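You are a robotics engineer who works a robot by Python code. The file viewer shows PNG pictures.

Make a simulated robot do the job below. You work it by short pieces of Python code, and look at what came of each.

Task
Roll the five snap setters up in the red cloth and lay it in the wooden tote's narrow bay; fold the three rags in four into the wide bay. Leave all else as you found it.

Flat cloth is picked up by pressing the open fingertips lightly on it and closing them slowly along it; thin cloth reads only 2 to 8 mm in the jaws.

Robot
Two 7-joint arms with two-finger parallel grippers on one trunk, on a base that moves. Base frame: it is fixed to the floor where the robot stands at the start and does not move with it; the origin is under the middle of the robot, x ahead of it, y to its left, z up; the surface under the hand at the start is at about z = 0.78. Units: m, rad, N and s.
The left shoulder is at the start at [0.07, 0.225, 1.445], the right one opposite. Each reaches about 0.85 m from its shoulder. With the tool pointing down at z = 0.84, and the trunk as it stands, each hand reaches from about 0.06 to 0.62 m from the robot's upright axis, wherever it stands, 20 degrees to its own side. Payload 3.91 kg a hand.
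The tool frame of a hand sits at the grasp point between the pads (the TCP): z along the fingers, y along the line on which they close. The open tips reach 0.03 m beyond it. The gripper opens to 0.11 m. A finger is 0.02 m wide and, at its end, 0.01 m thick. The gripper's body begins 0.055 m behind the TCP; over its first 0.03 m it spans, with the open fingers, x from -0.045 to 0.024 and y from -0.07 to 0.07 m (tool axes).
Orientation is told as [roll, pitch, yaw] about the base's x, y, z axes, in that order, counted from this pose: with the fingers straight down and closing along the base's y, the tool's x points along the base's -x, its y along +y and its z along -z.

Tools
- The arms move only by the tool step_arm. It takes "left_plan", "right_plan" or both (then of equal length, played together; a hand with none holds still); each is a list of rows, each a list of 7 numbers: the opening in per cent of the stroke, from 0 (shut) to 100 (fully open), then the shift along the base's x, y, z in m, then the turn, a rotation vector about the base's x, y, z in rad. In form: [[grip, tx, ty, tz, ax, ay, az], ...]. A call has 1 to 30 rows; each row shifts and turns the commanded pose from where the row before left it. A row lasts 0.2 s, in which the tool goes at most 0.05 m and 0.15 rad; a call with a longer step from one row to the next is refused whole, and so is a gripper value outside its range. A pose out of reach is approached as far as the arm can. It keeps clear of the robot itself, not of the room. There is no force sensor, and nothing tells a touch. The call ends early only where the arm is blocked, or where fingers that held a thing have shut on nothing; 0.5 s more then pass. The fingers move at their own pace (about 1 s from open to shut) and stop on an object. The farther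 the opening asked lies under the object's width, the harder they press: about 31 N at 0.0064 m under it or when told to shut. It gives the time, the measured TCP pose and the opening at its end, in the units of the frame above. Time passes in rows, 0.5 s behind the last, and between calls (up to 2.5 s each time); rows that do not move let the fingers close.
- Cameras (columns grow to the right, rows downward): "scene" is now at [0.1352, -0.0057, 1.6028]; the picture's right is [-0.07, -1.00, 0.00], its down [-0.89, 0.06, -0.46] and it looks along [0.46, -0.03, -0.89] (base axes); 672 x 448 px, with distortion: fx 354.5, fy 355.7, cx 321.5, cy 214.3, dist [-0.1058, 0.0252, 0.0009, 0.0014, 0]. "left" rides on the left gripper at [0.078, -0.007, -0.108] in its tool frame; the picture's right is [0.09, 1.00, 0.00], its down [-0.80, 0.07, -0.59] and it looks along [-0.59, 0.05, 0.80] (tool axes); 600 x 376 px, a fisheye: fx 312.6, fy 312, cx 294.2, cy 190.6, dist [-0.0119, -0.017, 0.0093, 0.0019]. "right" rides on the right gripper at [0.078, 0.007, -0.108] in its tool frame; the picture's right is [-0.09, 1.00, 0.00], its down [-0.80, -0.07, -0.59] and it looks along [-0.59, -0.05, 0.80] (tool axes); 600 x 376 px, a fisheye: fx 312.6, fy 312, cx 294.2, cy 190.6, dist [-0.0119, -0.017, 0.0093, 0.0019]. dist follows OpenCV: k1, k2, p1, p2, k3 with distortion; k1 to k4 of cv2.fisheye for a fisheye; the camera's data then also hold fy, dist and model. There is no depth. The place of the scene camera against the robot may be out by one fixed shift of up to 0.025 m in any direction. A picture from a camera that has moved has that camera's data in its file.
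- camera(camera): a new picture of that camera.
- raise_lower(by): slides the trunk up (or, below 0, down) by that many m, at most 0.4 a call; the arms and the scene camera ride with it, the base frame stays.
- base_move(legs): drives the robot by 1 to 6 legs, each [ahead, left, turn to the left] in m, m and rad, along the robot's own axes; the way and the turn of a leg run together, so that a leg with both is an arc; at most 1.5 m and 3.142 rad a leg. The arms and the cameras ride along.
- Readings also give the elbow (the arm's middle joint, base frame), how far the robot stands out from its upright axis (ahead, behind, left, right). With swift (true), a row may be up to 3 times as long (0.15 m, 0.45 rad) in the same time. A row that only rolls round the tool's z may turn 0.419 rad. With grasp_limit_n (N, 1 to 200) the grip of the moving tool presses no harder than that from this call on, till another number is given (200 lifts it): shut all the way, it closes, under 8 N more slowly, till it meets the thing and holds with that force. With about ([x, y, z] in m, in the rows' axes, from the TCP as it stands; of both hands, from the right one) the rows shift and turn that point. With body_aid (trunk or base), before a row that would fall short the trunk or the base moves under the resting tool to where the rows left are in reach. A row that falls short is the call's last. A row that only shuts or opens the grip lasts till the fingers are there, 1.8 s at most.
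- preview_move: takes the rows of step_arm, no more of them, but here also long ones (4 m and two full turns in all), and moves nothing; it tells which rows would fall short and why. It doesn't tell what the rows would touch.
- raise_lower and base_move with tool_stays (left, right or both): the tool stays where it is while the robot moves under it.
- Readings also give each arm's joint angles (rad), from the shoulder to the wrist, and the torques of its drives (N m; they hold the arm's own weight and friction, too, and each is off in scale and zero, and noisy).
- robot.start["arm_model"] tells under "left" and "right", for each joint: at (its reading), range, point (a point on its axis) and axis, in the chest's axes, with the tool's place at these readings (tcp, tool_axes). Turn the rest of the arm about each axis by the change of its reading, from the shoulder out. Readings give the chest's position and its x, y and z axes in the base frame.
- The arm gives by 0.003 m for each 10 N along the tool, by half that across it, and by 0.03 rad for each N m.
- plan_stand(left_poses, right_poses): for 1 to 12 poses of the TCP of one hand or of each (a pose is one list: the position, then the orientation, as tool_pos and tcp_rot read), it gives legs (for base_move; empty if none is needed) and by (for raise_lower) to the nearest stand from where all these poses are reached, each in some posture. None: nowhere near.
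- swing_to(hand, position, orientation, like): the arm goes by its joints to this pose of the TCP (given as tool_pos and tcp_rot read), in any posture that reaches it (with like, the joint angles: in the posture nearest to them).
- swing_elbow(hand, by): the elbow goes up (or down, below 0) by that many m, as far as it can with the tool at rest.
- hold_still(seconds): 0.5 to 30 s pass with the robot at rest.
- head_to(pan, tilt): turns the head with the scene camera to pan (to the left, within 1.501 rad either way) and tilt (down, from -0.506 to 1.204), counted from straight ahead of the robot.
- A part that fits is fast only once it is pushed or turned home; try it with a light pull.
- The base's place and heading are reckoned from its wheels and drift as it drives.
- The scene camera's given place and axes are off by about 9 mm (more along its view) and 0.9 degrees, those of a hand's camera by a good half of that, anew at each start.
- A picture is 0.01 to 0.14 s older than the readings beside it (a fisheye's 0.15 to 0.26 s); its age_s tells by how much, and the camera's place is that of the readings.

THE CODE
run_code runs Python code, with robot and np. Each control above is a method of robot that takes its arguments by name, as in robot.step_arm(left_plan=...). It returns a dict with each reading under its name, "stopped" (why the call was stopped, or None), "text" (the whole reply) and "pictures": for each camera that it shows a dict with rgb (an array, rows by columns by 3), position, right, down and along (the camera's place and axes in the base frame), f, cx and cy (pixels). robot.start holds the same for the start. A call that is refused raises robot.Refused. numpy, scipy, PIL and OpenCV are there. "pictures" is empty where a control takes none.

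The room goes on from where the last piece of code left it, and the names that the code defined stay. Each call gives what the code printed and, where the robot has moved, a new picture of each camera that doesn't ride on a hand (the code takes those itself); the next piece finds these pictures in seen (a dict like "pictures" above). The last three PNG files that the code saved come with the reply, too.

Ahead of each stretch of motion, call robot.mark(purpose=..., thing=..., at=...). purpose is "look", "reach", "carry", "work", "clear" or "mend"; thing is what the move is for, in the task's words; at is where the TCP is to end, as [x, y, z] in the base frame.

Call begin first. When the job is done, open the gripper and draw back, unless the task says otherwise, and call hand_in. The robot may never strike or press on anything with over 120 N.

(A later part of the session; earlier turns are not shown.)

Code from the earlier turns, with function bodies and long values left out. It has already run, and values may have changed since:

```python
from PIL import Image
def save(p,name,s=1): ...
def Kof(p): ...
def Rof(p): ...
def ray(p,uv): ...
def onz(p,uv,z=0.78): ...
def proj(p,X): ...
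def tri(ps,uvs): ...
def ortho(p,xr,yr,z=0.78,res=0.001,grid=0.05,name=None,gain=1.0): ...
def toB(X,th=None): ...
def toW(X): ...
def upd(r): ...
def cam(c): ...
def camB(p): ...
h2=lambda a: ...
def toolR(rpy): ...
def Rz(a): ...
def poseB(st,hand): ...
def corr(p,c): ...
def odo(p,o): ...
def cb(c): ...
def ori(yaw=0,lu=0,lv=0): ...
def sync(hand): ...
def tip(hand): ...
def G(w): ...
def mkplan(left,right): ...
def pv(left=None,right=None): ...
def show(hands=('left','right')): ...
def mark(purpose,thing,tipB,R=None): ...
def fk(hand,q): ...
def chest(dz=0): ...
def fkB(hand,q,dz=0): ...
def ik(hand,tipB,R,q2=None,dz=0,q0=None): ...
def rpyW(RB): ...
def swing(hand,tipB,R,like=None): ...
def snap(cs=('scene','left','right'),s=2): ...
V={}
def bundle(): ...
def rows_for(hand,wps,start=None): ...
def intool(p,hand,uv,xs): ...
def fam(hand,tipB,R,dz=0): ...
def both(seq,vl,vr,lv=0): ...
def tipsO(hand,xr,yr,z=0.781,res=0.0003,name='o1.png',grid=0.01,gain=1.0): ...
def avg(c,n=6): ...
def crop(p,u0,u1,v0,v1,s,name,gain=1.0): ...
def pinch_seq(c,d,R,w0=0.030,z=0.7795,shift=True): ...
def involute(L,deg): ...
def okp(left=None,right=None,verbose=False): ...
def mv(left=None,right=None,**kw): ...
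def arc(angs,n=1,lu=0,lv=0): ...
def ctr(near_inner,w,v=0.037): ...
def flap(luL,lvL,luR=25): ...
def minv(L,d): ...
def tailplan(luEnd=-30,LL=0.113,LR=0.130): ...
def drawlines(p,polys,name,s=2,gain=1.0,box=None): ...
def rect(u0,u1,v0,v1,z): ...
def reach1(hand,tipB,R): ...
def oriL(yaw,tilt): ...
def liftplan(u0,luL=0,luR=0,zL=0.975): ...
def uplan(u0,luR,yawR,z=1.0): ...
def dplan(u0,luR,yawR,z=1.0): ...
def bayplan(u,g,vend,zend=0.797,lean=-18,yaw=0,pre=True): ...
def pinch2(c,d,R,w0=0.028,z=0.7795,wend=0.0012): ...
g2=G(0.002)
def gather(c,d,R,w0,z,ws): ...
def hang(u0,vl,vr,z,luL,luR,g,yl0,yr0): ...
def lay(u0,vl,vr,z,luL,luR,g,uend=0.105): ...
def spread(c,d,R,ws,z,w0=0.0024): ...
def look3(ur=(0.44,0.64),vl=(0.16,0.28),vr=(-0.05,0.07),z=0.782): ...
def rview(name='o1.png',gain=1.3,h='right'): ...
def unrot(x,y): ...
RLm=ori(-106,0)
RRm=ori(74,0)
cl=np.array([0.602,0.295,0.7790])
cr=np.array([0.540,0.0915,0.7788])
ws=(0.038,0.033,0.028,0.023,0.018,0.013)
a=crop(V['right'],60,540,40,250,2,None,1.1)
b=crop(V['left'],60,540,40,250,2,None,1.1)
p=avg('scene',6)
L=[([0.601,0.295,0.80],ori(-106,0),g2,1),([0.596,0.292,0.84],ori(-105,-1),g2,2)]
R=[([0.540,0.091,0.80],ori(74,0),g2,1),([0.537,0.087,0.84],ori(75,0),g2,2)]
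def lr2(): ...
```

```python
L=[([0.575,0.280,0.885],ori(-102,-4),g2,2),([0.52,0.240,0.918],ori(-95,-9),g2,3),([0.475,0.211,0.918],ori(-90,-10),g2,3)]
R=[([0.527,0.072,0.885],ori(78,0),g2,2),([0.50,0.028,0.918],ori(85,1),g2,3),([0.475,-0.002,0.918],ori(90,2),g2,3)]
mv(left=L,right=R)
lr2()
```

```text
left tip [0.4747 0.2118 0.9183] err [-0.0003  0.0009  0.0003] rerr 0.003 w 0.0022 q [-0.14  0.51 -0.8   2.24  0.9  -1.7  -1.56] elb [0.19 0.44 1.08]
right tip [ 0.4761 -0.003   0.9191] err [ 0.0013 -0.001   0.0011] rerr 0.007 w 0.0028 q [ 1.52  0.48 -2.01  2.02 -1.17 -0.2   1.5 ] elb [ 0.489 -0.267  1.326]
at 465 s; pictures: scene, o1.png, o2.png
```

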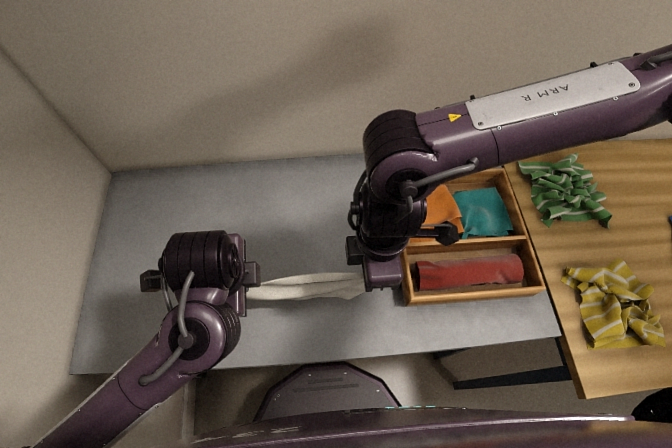

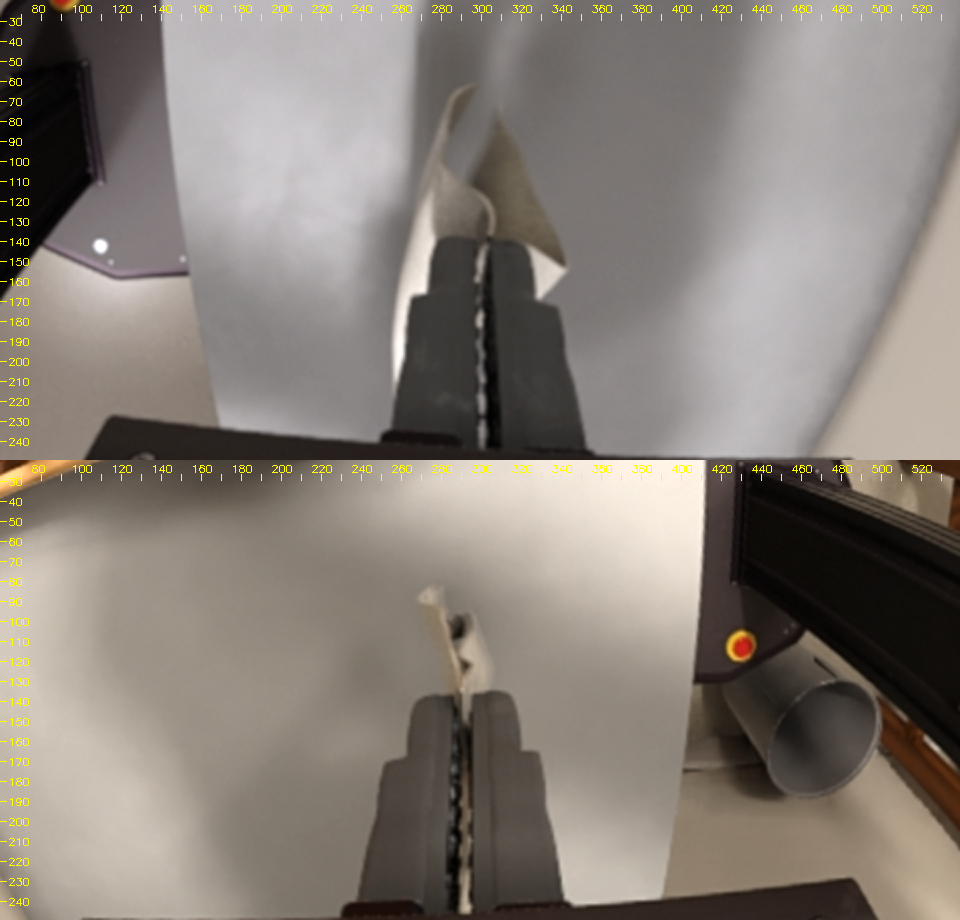

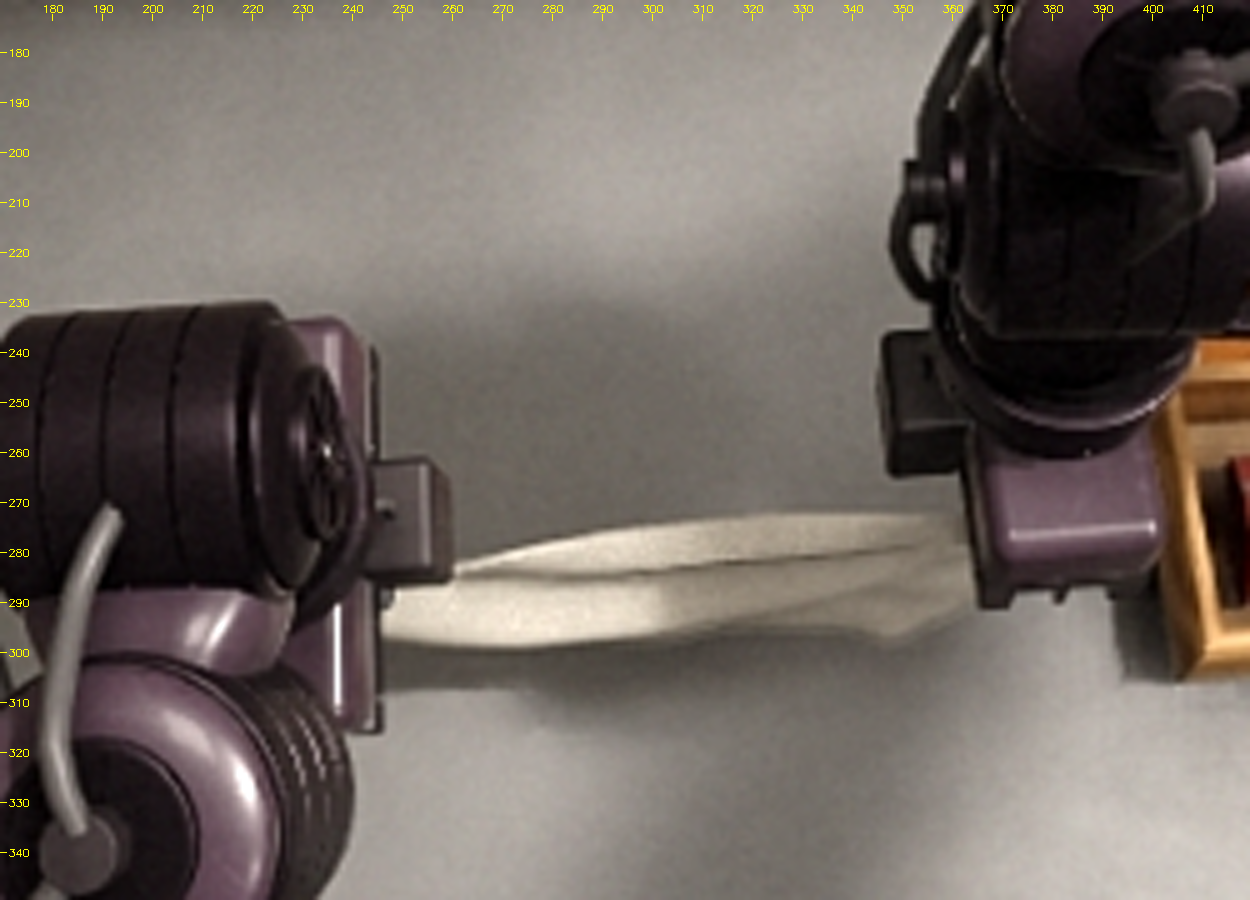

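```python
pl=avg('left',6);pr=avg('right',6)
a=crop(pl,250,360,50,180,6,None,1.5);b=crop(pr,240,350,50,180,6,None,1.1)
Image.fromarray(np.hstack([a,b])).save('o1.png')
def onv(p,uv,v):
    o=np.array(p['position']);q=onz(p,uv,0.78)[0];t=(v-o[1])/(q[1]-o[1]);return o+t*(q-o)
for nm,p,uv,vs in(('Lnear',pl,(296,62),(0.215,0.225,0.235)),('Lfar',pl,(308,76),(0.205,0.215,0.225)),('Lbulge',pl,(342,152),(0.19,0.2,0.21)),('Rfar',pr,(275,82),(-0.005,-0.015,-0.025)),('Rnear',pr,(293,97),(-0.005,-0.015))):
    print(nm,[onv(p,uv,v).round(3) for v in vs], onz(p,uv,0.80).round(3))
ps=avg('scene',6)
print([onz(ps,uv,0.81).round(3) for uv in((250,298),(280,298),(320,296),(348,296),(362,290))])
```

```text
Lnear [array([0.507, 0.215, 0.718]), array([0.499, 0.225, 0.762]), array([0.49 , 0.235, 0.807])] [[0.492 0.233 0.8  ]]
Lfar [array([0.517, 0.205, 0.74 ]), array([0.508, 0.215, 0.776]), array([0.5  , 0.225, 0.813])] [[0.503 0.221 0.8  ]]
Lbulge [array([0.514, 0.19 , 0.878]), array([0.507, 0.2  , 0.896]), array([0.5  , 0.21 , 0.913])] [[0.545 0.146 0.8  ]]
Rfar [array([ 0.486, -0.005,  0.792]), array([ 0.485, -0.015,  0.827]), array([ 0.483, -0.025,  0.862])] [[ 0.486 -0.007  0.8  ]]
Rnear [array([ 0.472, -0.005,  0.838]), array([ 0.472, -0.015,  0.867])] [[0.472 0.008 0.8  ]]
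[array([[0.482, 0.22 , 0.81 ]]), array([[0.478, 0.161, 0.81 ]]), array([[0.476, 0.082, 0.81 ]]), array([[0.472, 0.027, 0.81 ]]), array([[ 0.481, -0.002,  0.81 ]])]
at 466 s; pictures: o1.png
```

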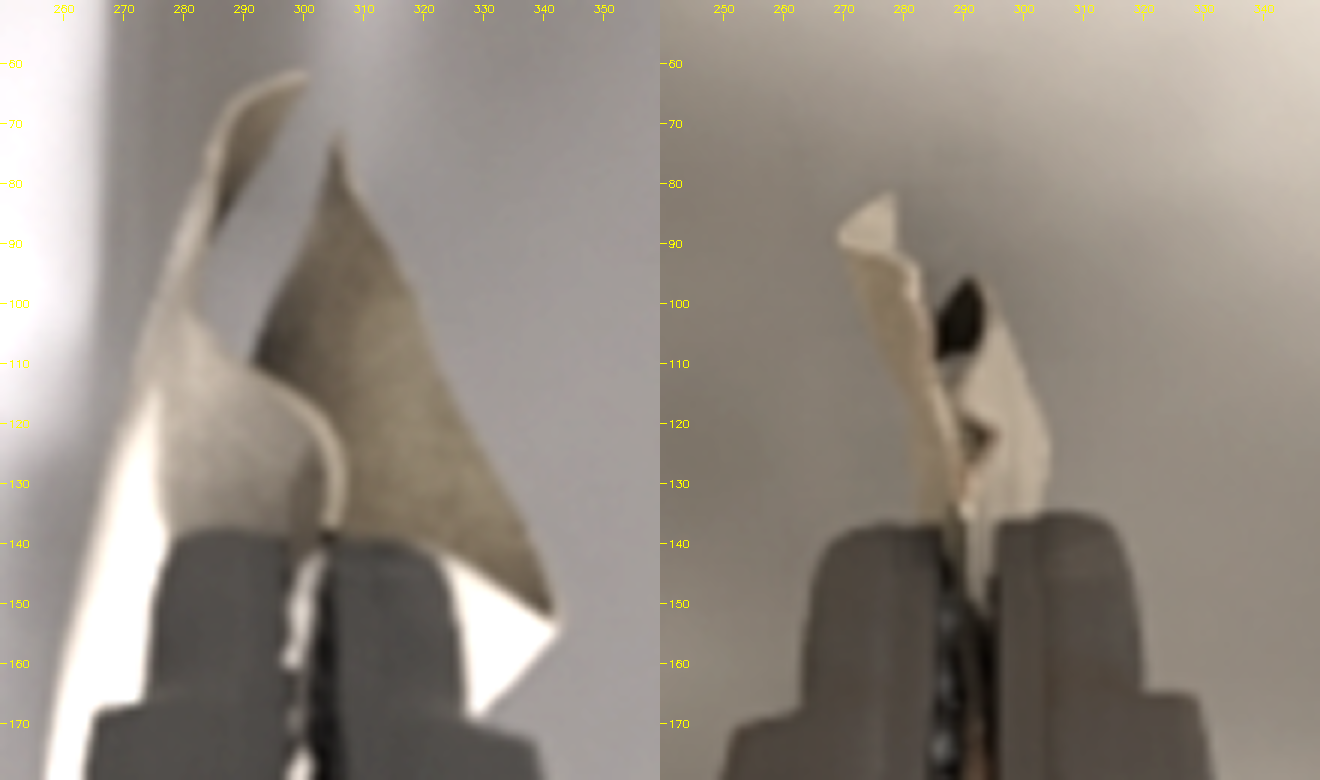

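```python
P=[(0.480,0.903,0.15,1),(0.503,0.888,0.3,1),(0.536,0.866,0.5,2),(0.566,0.838,0.7,2),(0.588,0.811,0.85,2),(0.600,0.796,1,1),(0.606,0.788,1,1)]
L=[([u_,0.211,z_],ori(-90,-10+22*f),g2,n) for u_,z_,f,n in P]
R=[([u_,-0.002,z_],ori(90,2+10*f),g2,n) for u_,z_,f,n in P]
mark('work','white rag',R[-1][0],R[-1][1])
mv(left=L,right=R)
look3(ur=(0.45,0.66),vl=(0.15,0.27))
a=crop(V['right'],200,540,60,250,3,None,1.0);b=crop(V['left'],60,400,60,250,3,None,1.1)
Image.fromarray(np.vstack([b,a])).save('o3.png')
```

```text
left tip [0.6058 0.2114 0.7889] err [-0.0005  0.0006  0.001 ] rerr 0.011 w 0.0023 q [ 0.25 -0.09 -0.3   1.19  0.65 -1.66 -1.91] elb [0.308 0.274 1.065]
right tip [ 0.6066 -0.0022  0.7891] err [ 0.0008 -0.0001  0.0011] rerr 0.006 w 0.0028 q [ 1.27  0.12 -2.12  0.98 -1.05  0.22  0.95] elb [ 0.498 -0.162  1.251]
at 469 s; pictures: scene, o1.png, o2.png, o3.png
```

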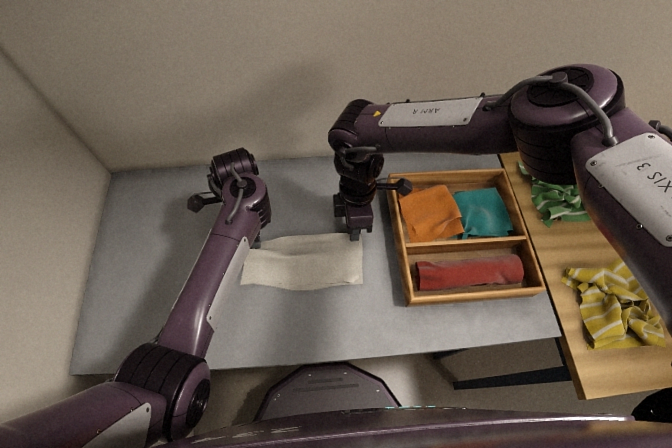

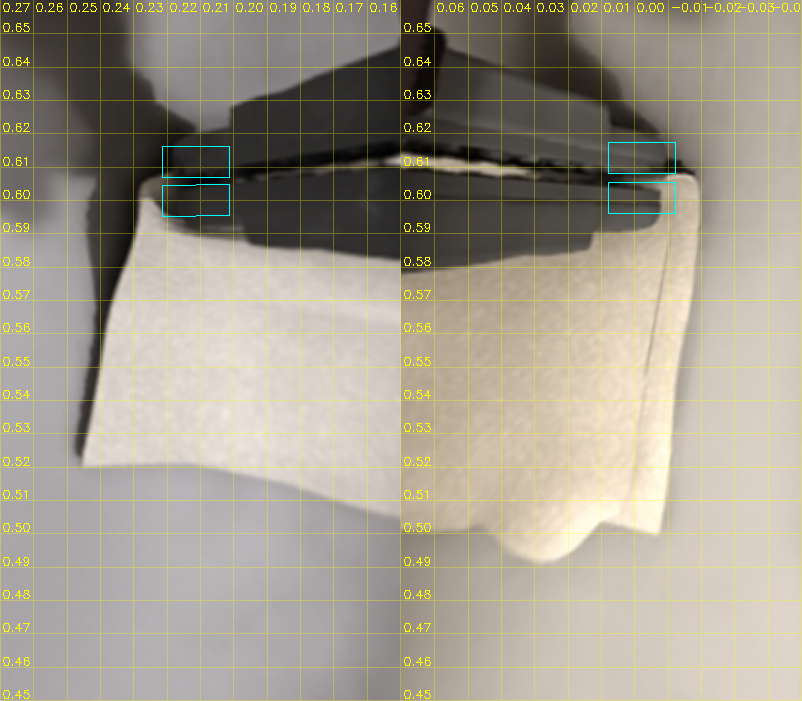

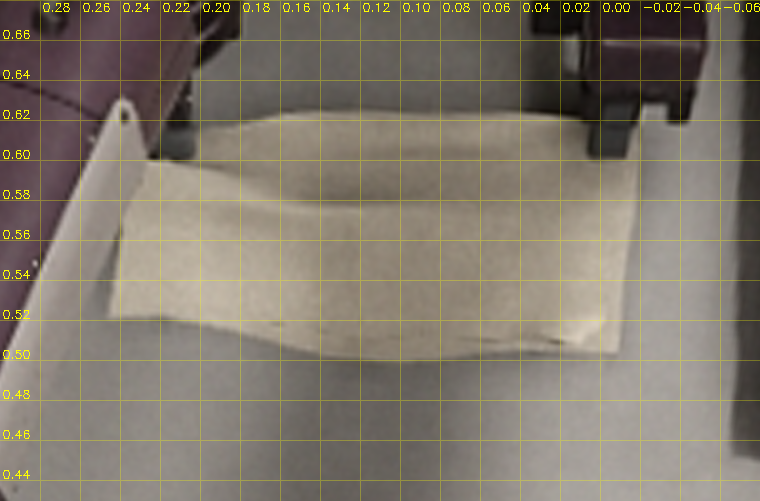

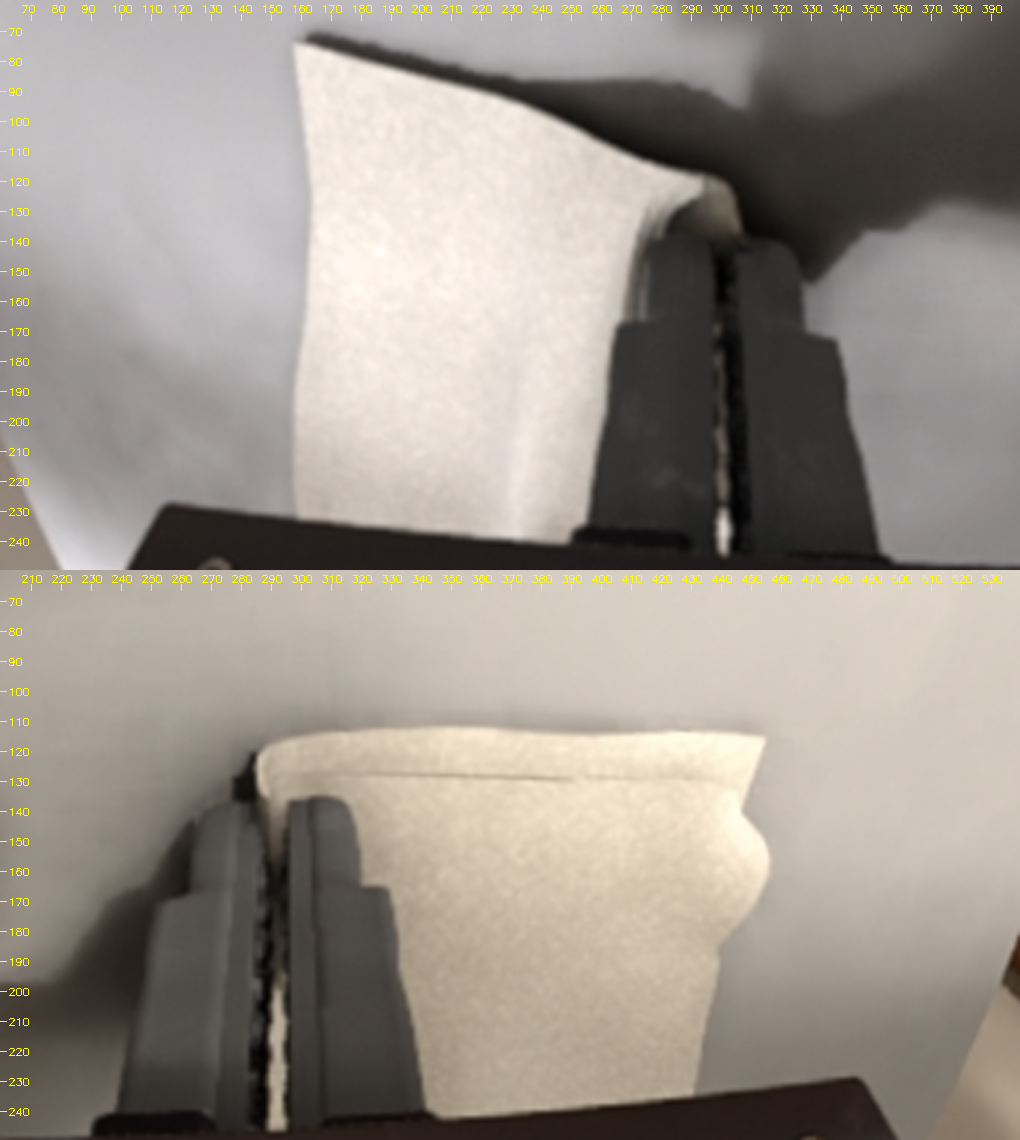

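```python
mark('clear','white rag',[0.63,-0.002,0.84],ori(90,5))
def rel(v,yaw,up=True):
    Rr=ori(yaw,12)
    return [([0.610,v,0.7885],Rr,G(0.012),1),([0.615,v,0.7885],Rr,G(0.02),1),([0.630,v,0.7875],Rr,G(0.02),1),([0.648,v,0.7875],ori(yaw,9),G(0.02),2),([0.652,v,0.815],ori(yaw,5),G(0.024),1)]
L=rel(0.211,-90)+[([0.635,0.235,0.85],ori(-90,0),G(0.03),2)]
R=rel(-0.002,90)+[([0.625,0.01,0.845],ori(80,2),G(0.035),2)]
mv(left=L,right=R)
look3(ur=(0.47,0.68),vl=(0.15,0.27))
a=crop(V['right'],200,540,20,250,3,None,1.0);b=crop(V['left'],60,400,20,250,3,None,1.1)
Image.fromarray(np.vstack([b,a])).save('o3.png')
```

```text
left tip [0.6343 0.2361 0.8508] err [-0.0008  0.0012  0.0008] rerr 0.006 w 0.0304 q [ 0.19  0.01 -0.34  1.48  0.74 -1.68 -1.97] elb [0.291 0.302 1.058]
right tip [0.6251 0.01   0.846 ] err [ 0.0002 -0.0001  0.001 ] rerr 0.007 w 0.0348 q [ 1.4   0.25 -2.04  1.31 -1.05 -0.01  1.25] elb [ 0.504 -0.202  1.288]
at 471 s; pictures: scene, o1.png, o2.png, o3.png
```

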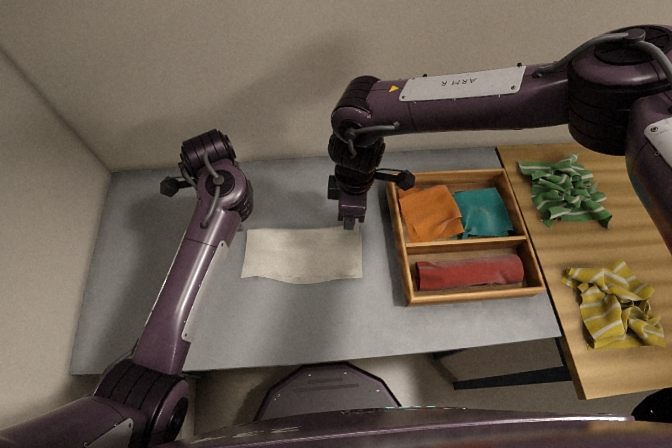

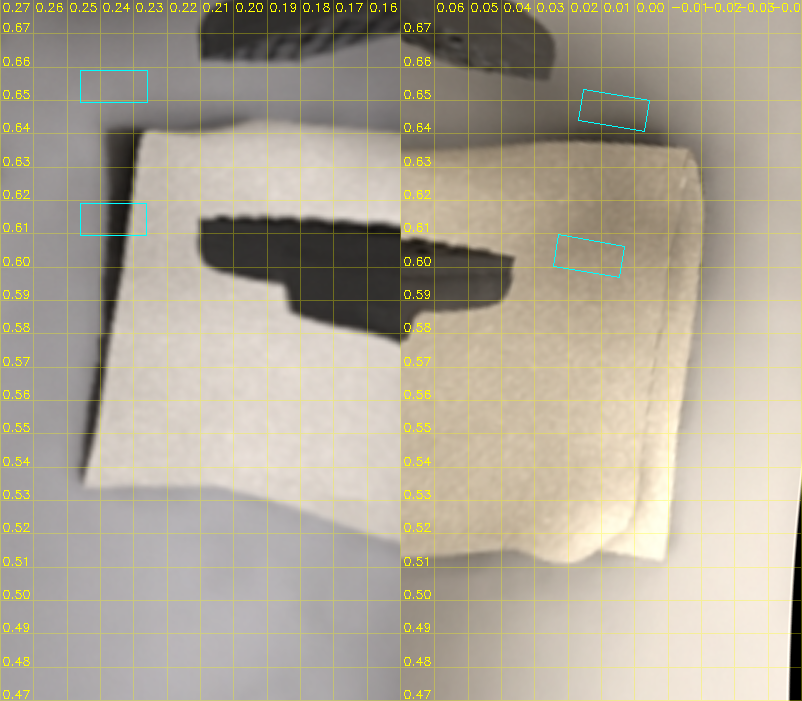

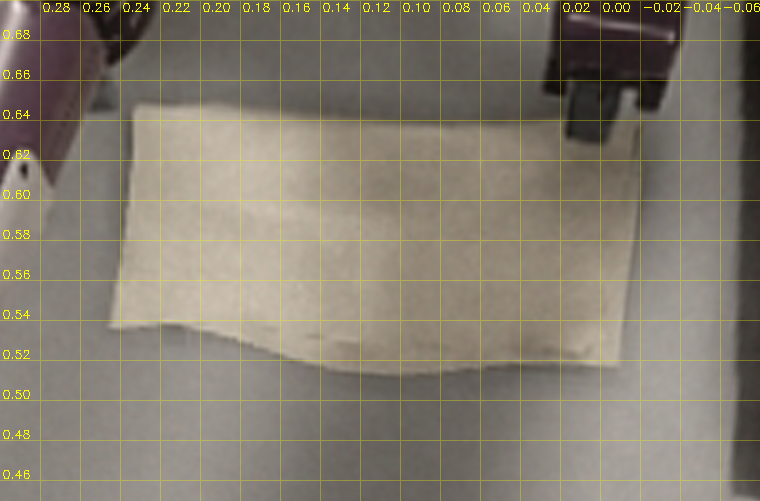

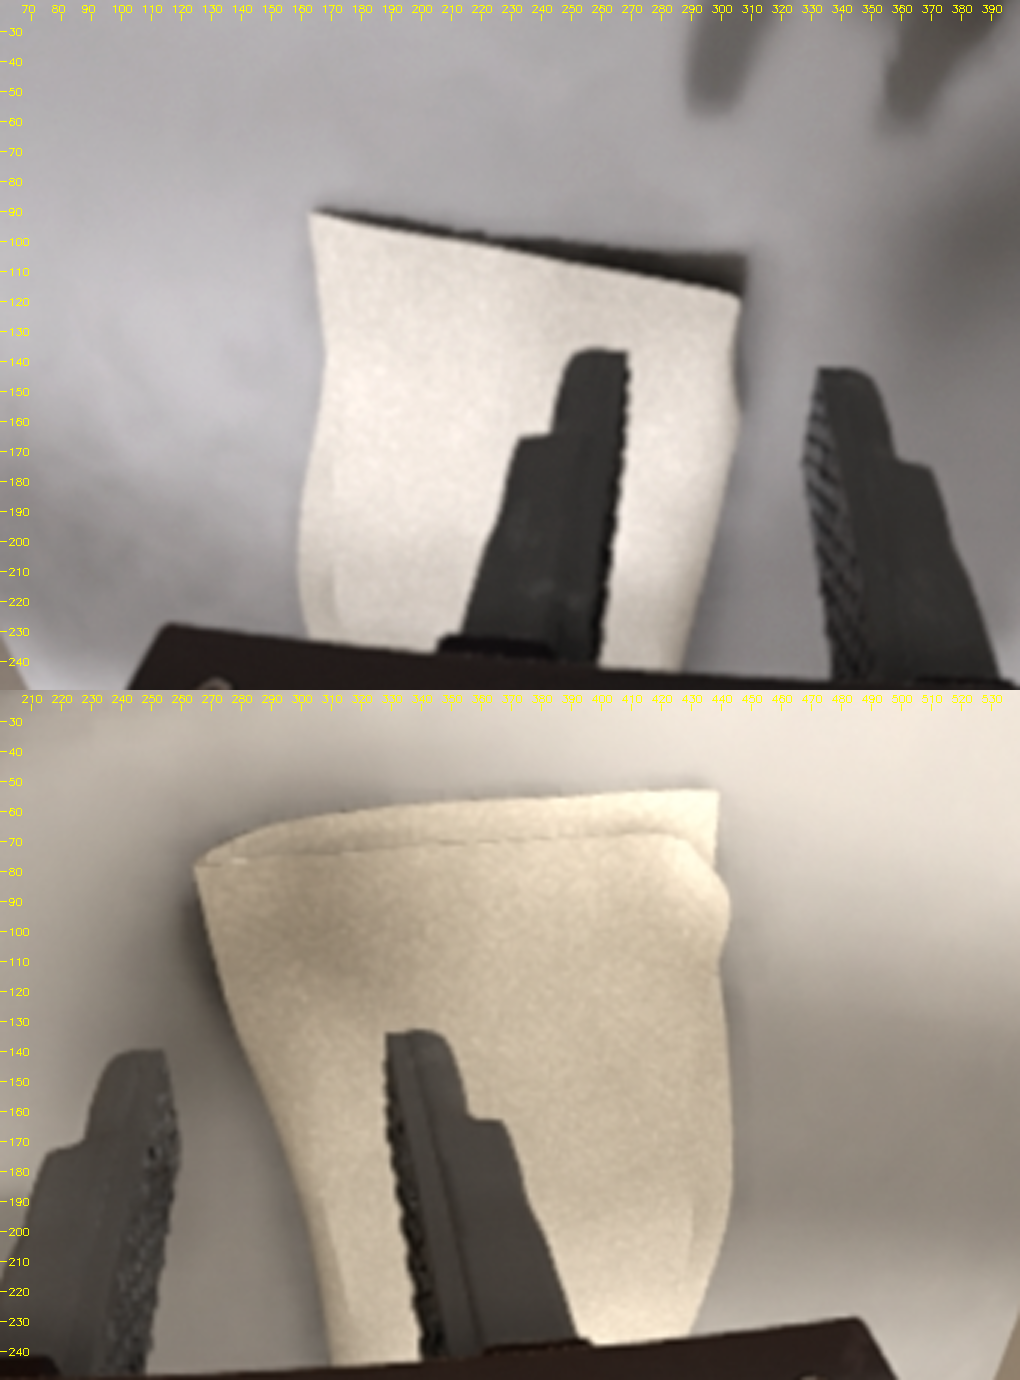

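```python
Rf=ori(-5,-15.9,1.4)
mark('reach','white rag',[0.528,0.117,0.80],Rf)
L=[([0.56,0.36,0.93],ori(-90,-8),G(0.06),6)]
R=[([0.60,0.04,0.845],ori(55,-1),G(0.045),4),([0.55,0.10,0.832],ori(18,-9,1),G(0.058),5),([0.527,0.117,0.801],Rf,G(0.064),4)]
mv(left=L,right=R)
rview(gain=1.0)
tipsO('right',(0.49,0.60),(0.04,0.20),z=0.782,res=0.0002,name='o2.png');
```

```text
left tip [0.56   0.361  0.9309] err [-0.0001  0.001   0.0009] rerr 0.005 w 0.0602 q [-0.13  0.21 -0.1   2.04  0.79 -1.82 -2.2 ] elb [0.197 0.366 1.054]
right tip [0.5279 0.1162 0.8017] err [ 0.001  -0.0009  0.0008] rerr 0.007 w 0.0638 q [ 0.94  0.14 -1.73  1.45 -1.12 -0.86  2.84] elb [ 0.455 -0.167  1.168]
at 475 s; pictures: scene, o1.png, o2.png
```

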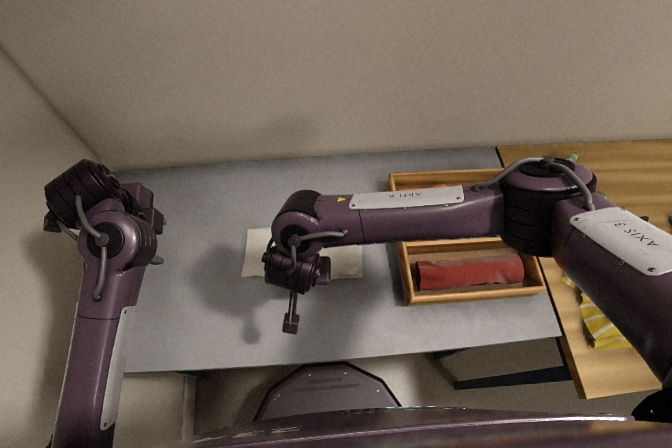

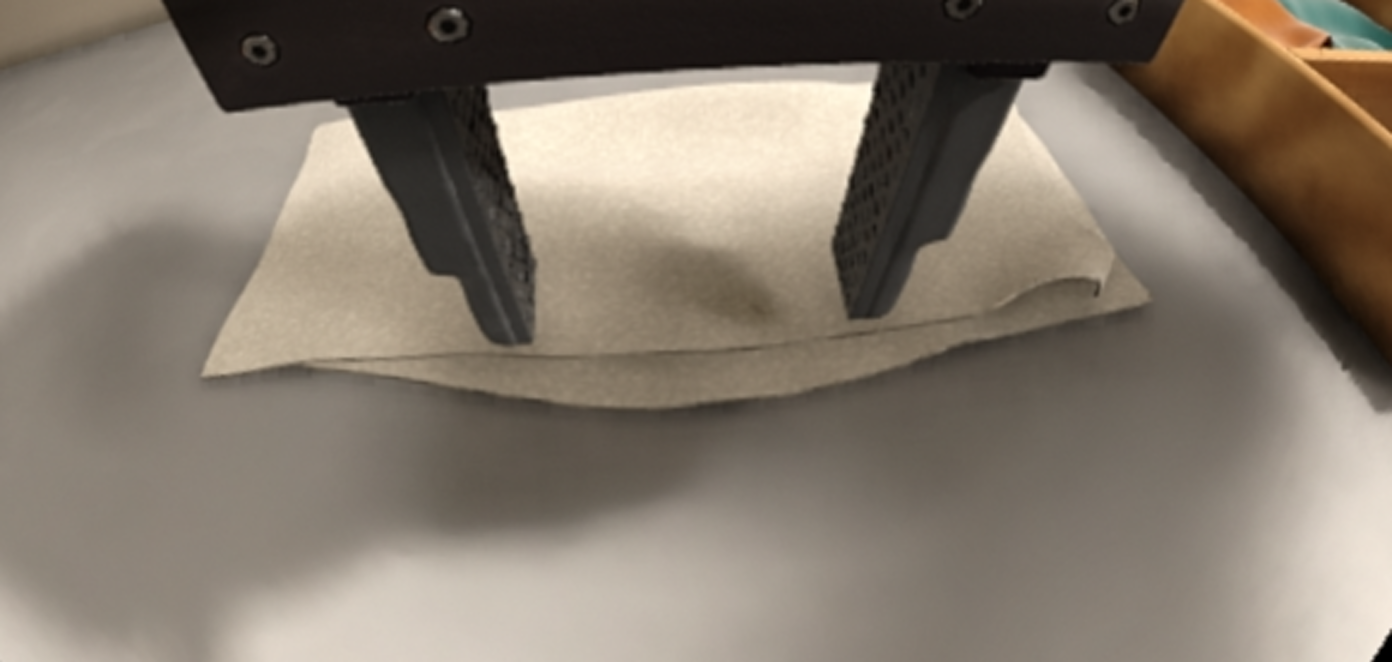

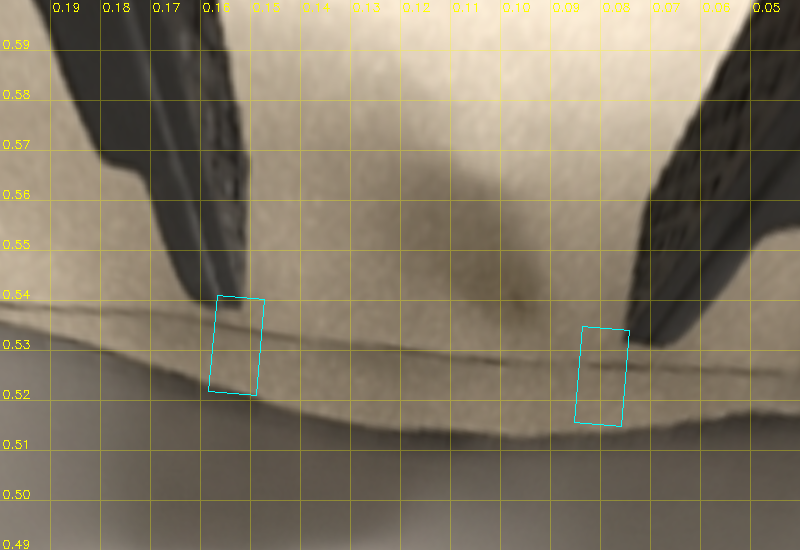

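```python
mark('work','white rag',[0.5315,0.119,0.7812],Rf)
c=[0.5318,0.119,0.7812]
R=[(c,Rf,G(0.064),3)]+[(c,Rf,G(w),1) for w in(0.058,0.052,0.046,0.040,0.034,0.028,0.022,0.017)]
mv(right=R)
rview(gain=1.0)
```

```text
right tip [0.5325 0.119  0.7842] err [ 0.0008 -0.0001  0.0031] rerr 0.005 w 0.0156 q [ 0.86  0.14 -1.68  1.38 -1.05 -0.9   2.7 ] elb [ 0.441 -0.167  1.152]
at 479 s; pictures: scene, o1.png
```

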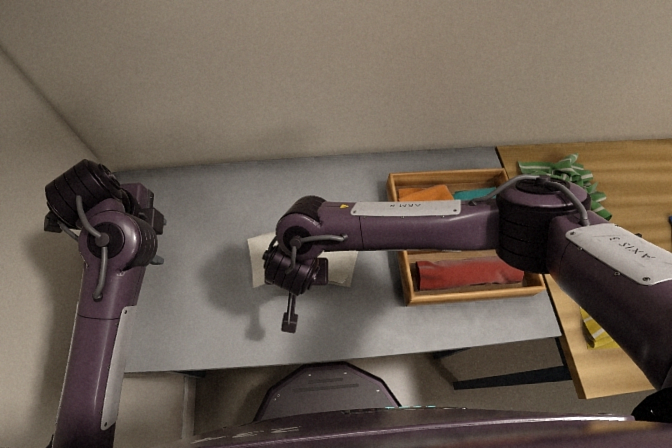

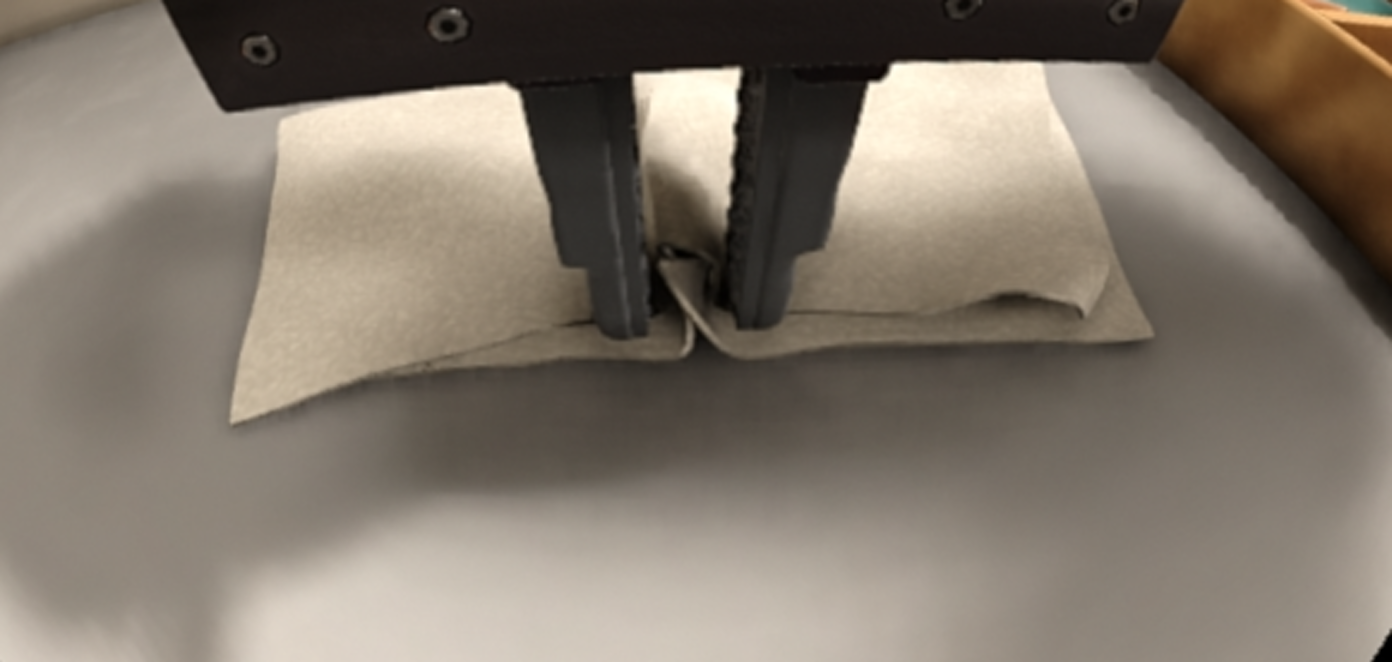

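```python
Rg=ori(-5,-3,0.3)
mark('reach','white rag',[0.570,0.1165,0.7815],Rg)
R=[([0.532,0.119,0.7915],Rf,G(0.022),1),([0.552,0.1185,0.794],ori(-5,-11,1),G(0.028),2),([0.569,0.117,0.792],ori(-5,-5,0.5),G(0.032),2),([0.570,0.117,0.7820],Rg,G(0.032),1)]
mv(right=R)
rview(gain=1.0)
```

```text
right tip [0.5708 0.1168 0.7834] err [ 0.0008 -0.0002  0.0014] rerr 0.004 w 0.033 q [ 0.88  0.07 -1.5   1.09 -1.18 -0.65  2.52] elb [ 0.448 -0.145  1.158]
at 481 s; pictures: scene, o1.png
```

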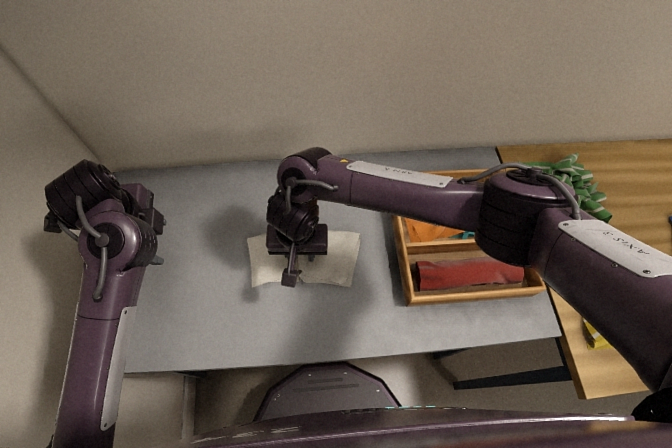

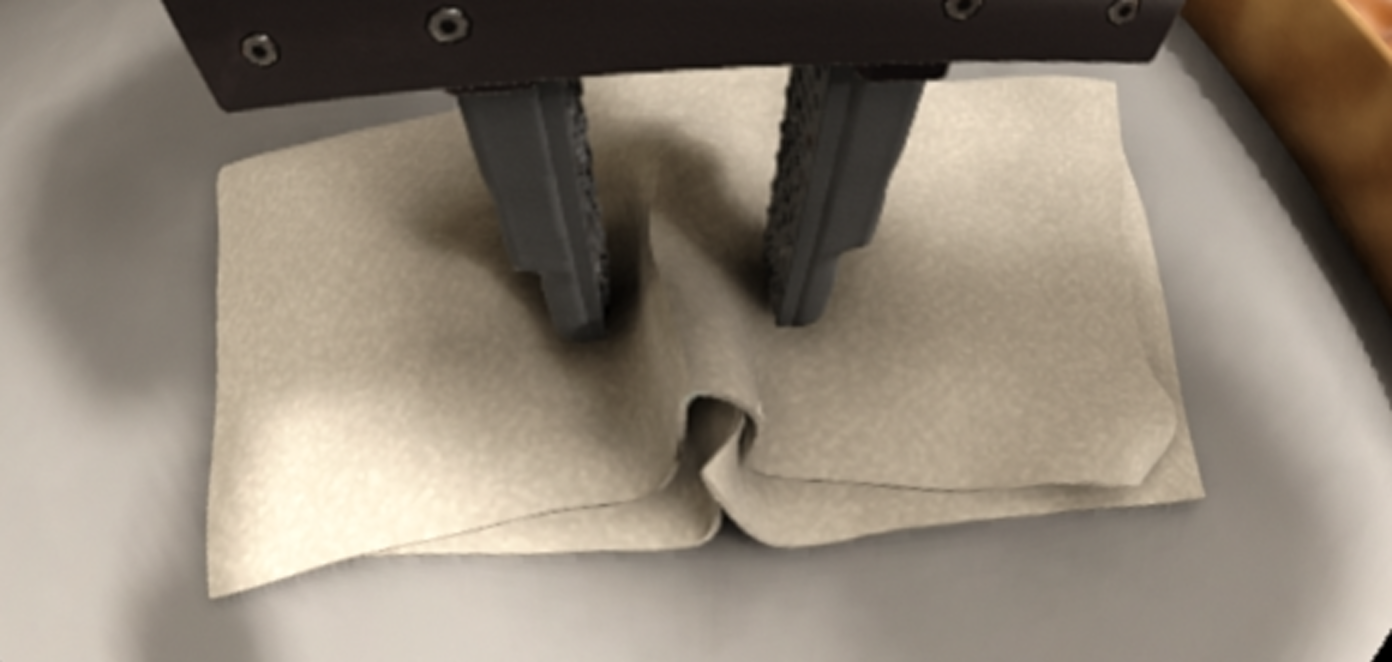

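```python
c=[0.570,0.117,0.7822]
R=[(c,Rg,G(w),1) for w in(0.026,0.020,0.014)]+[(c,Rg,g2,2)]
mv(right=R)
rview(gain=1.0)
```

```text
right tip [0.571  0.1166 0.7839] err [ 0.0011 -0.0006  0.0017] rerr 0.007 w 0.0044 q [ 0.88  0.07 -1.5   1.09 -1.18 -0.64  2.52] elb [ 0.448 -0.146  1.158]
at 483 s; pictures: scene, o1.png
```

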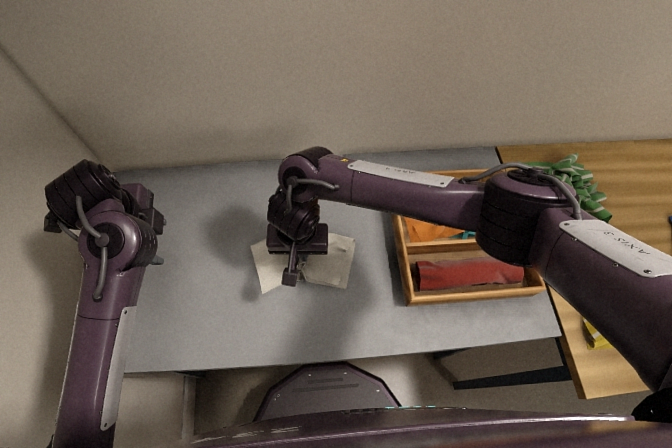

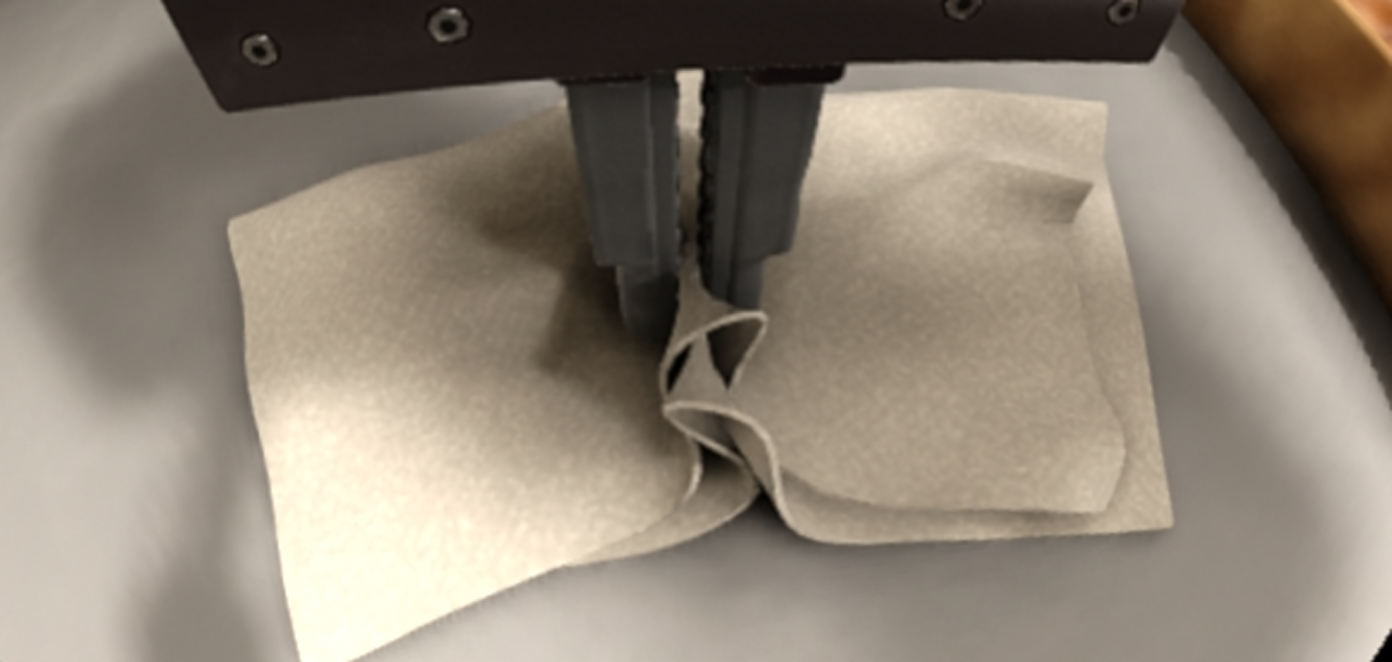

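```python
mark('carry','white rag',[0.635,-0.04,0.955],ori(0,2))
R=[([0.571,0.115,0.83],ori(-5,-1),g2,2),([0.575,0.10,0.895],ori(-3,2),g2,3),([0.60,0.045,0.94],ori(0,4),g2,3),([0.635,-0.04,0.957],ori(0,0),g2,3)]
mv(right=R)
rview(gain=1.0)
V['scene']=avg('scene',3);crop(V['scene'],300,500,130,310,5,'o2.png',1.2);
```

```text
right tip [ 0.6364 -0.0406  0.9581] err [ 0.0015 -0.0008  0.0011] rerr 0.005 w 0.0041 q [ 1.56  0.51 -1.86  1.58 -1.27 -0.02  2.64] elb [ 0.486 -0.273  1.338]
at 487 s; pictures: scene, o1.png, o2.png
```

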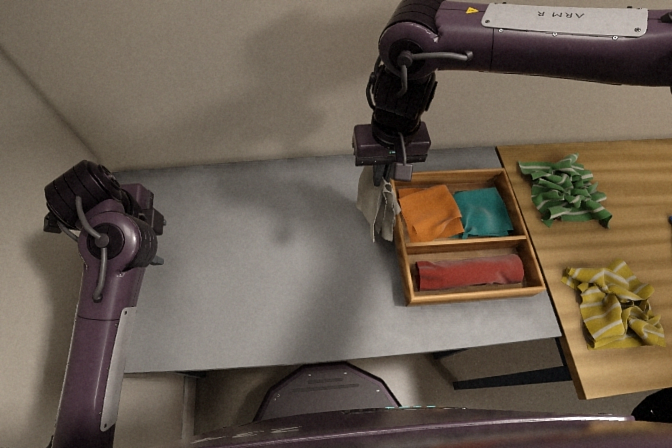

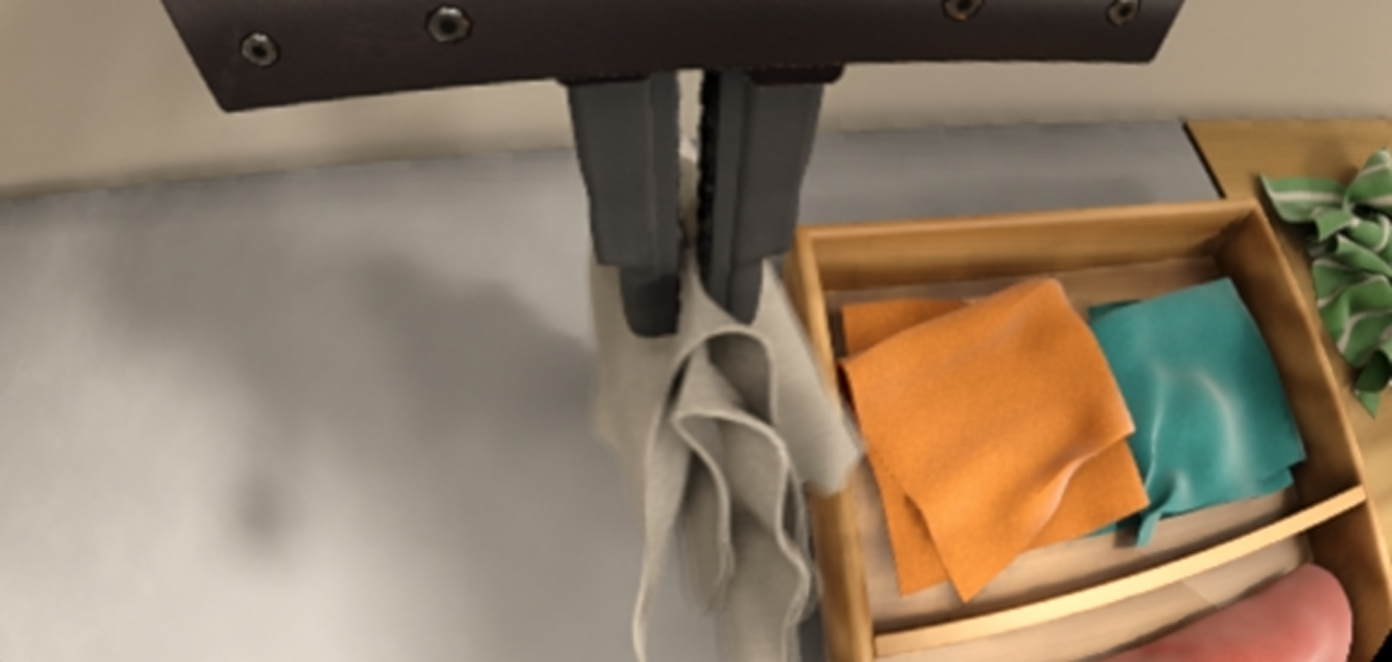

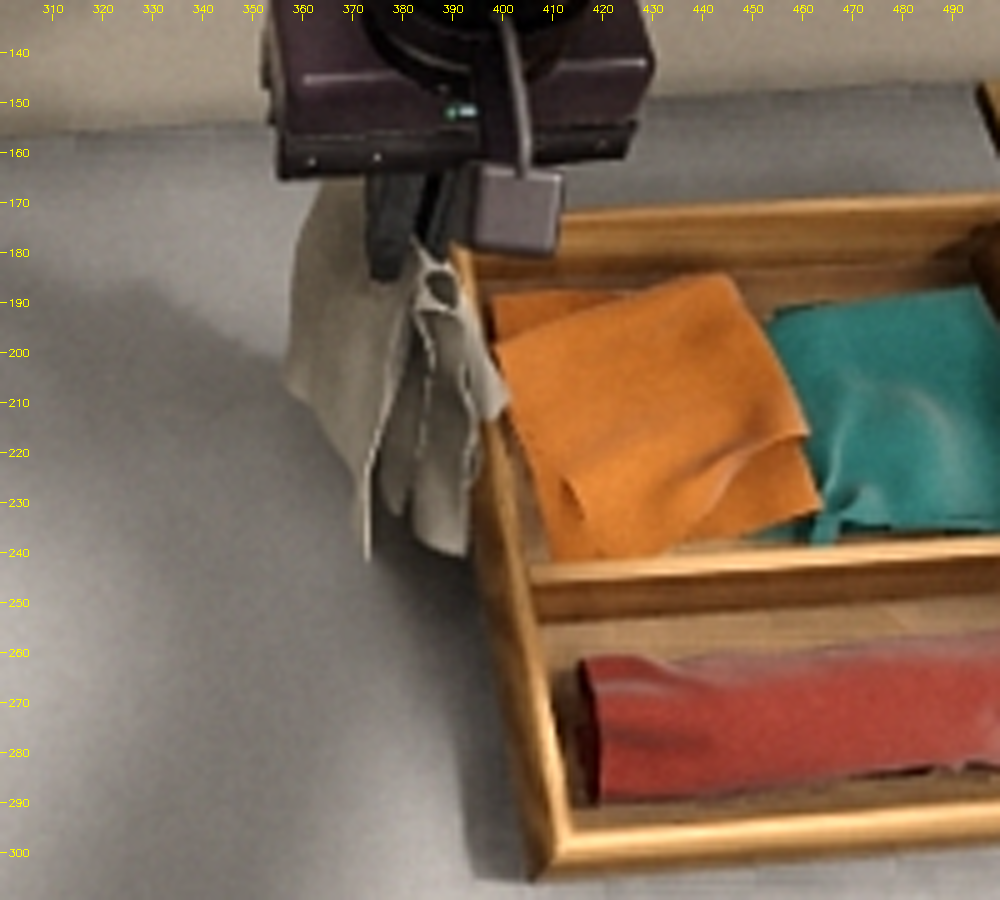

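```python
u=0.654
R=[([0.648,-0.10,0.957],ori(-4,-4,-1),g2,2),([u,-0.145,0.940],ori(-7,-6,-3),g2,2),([u,-0.172,0.912],ori(-8,-6,-5),g2,2),([u,-0.205,0.892],ori(-8,-5,-9),g2,2),([u,-0.240,0.866],ori(-8,-4,-14),g2,2),([u,-0.270,0.836],ori(-8,-2,-19),g2,2),([u,-0.290,0.812],ori(-8,-1,-22),g2,2)]
mark('carry','white rag',R[-1][0],R[-1][1])
mv(right=R)
rview(gain=1.0)
V['scene']=avg('scene',3);crop(V['scene'],370,570,140,320,5,'o2.png',1.2);
```

```text
right tip [ 0.6555 -0.2903  0.813 ] err [ 0.0014 -0.0005  0.0009] rerr 0.007 w 0.0041 q [ 1.22  0.85 -1.99  0.95 -0.75  0.55  1.96] elb [ 0.411 -0.357  1.268]
at 491 s; pictures: scene, o1.png, o2.png
```

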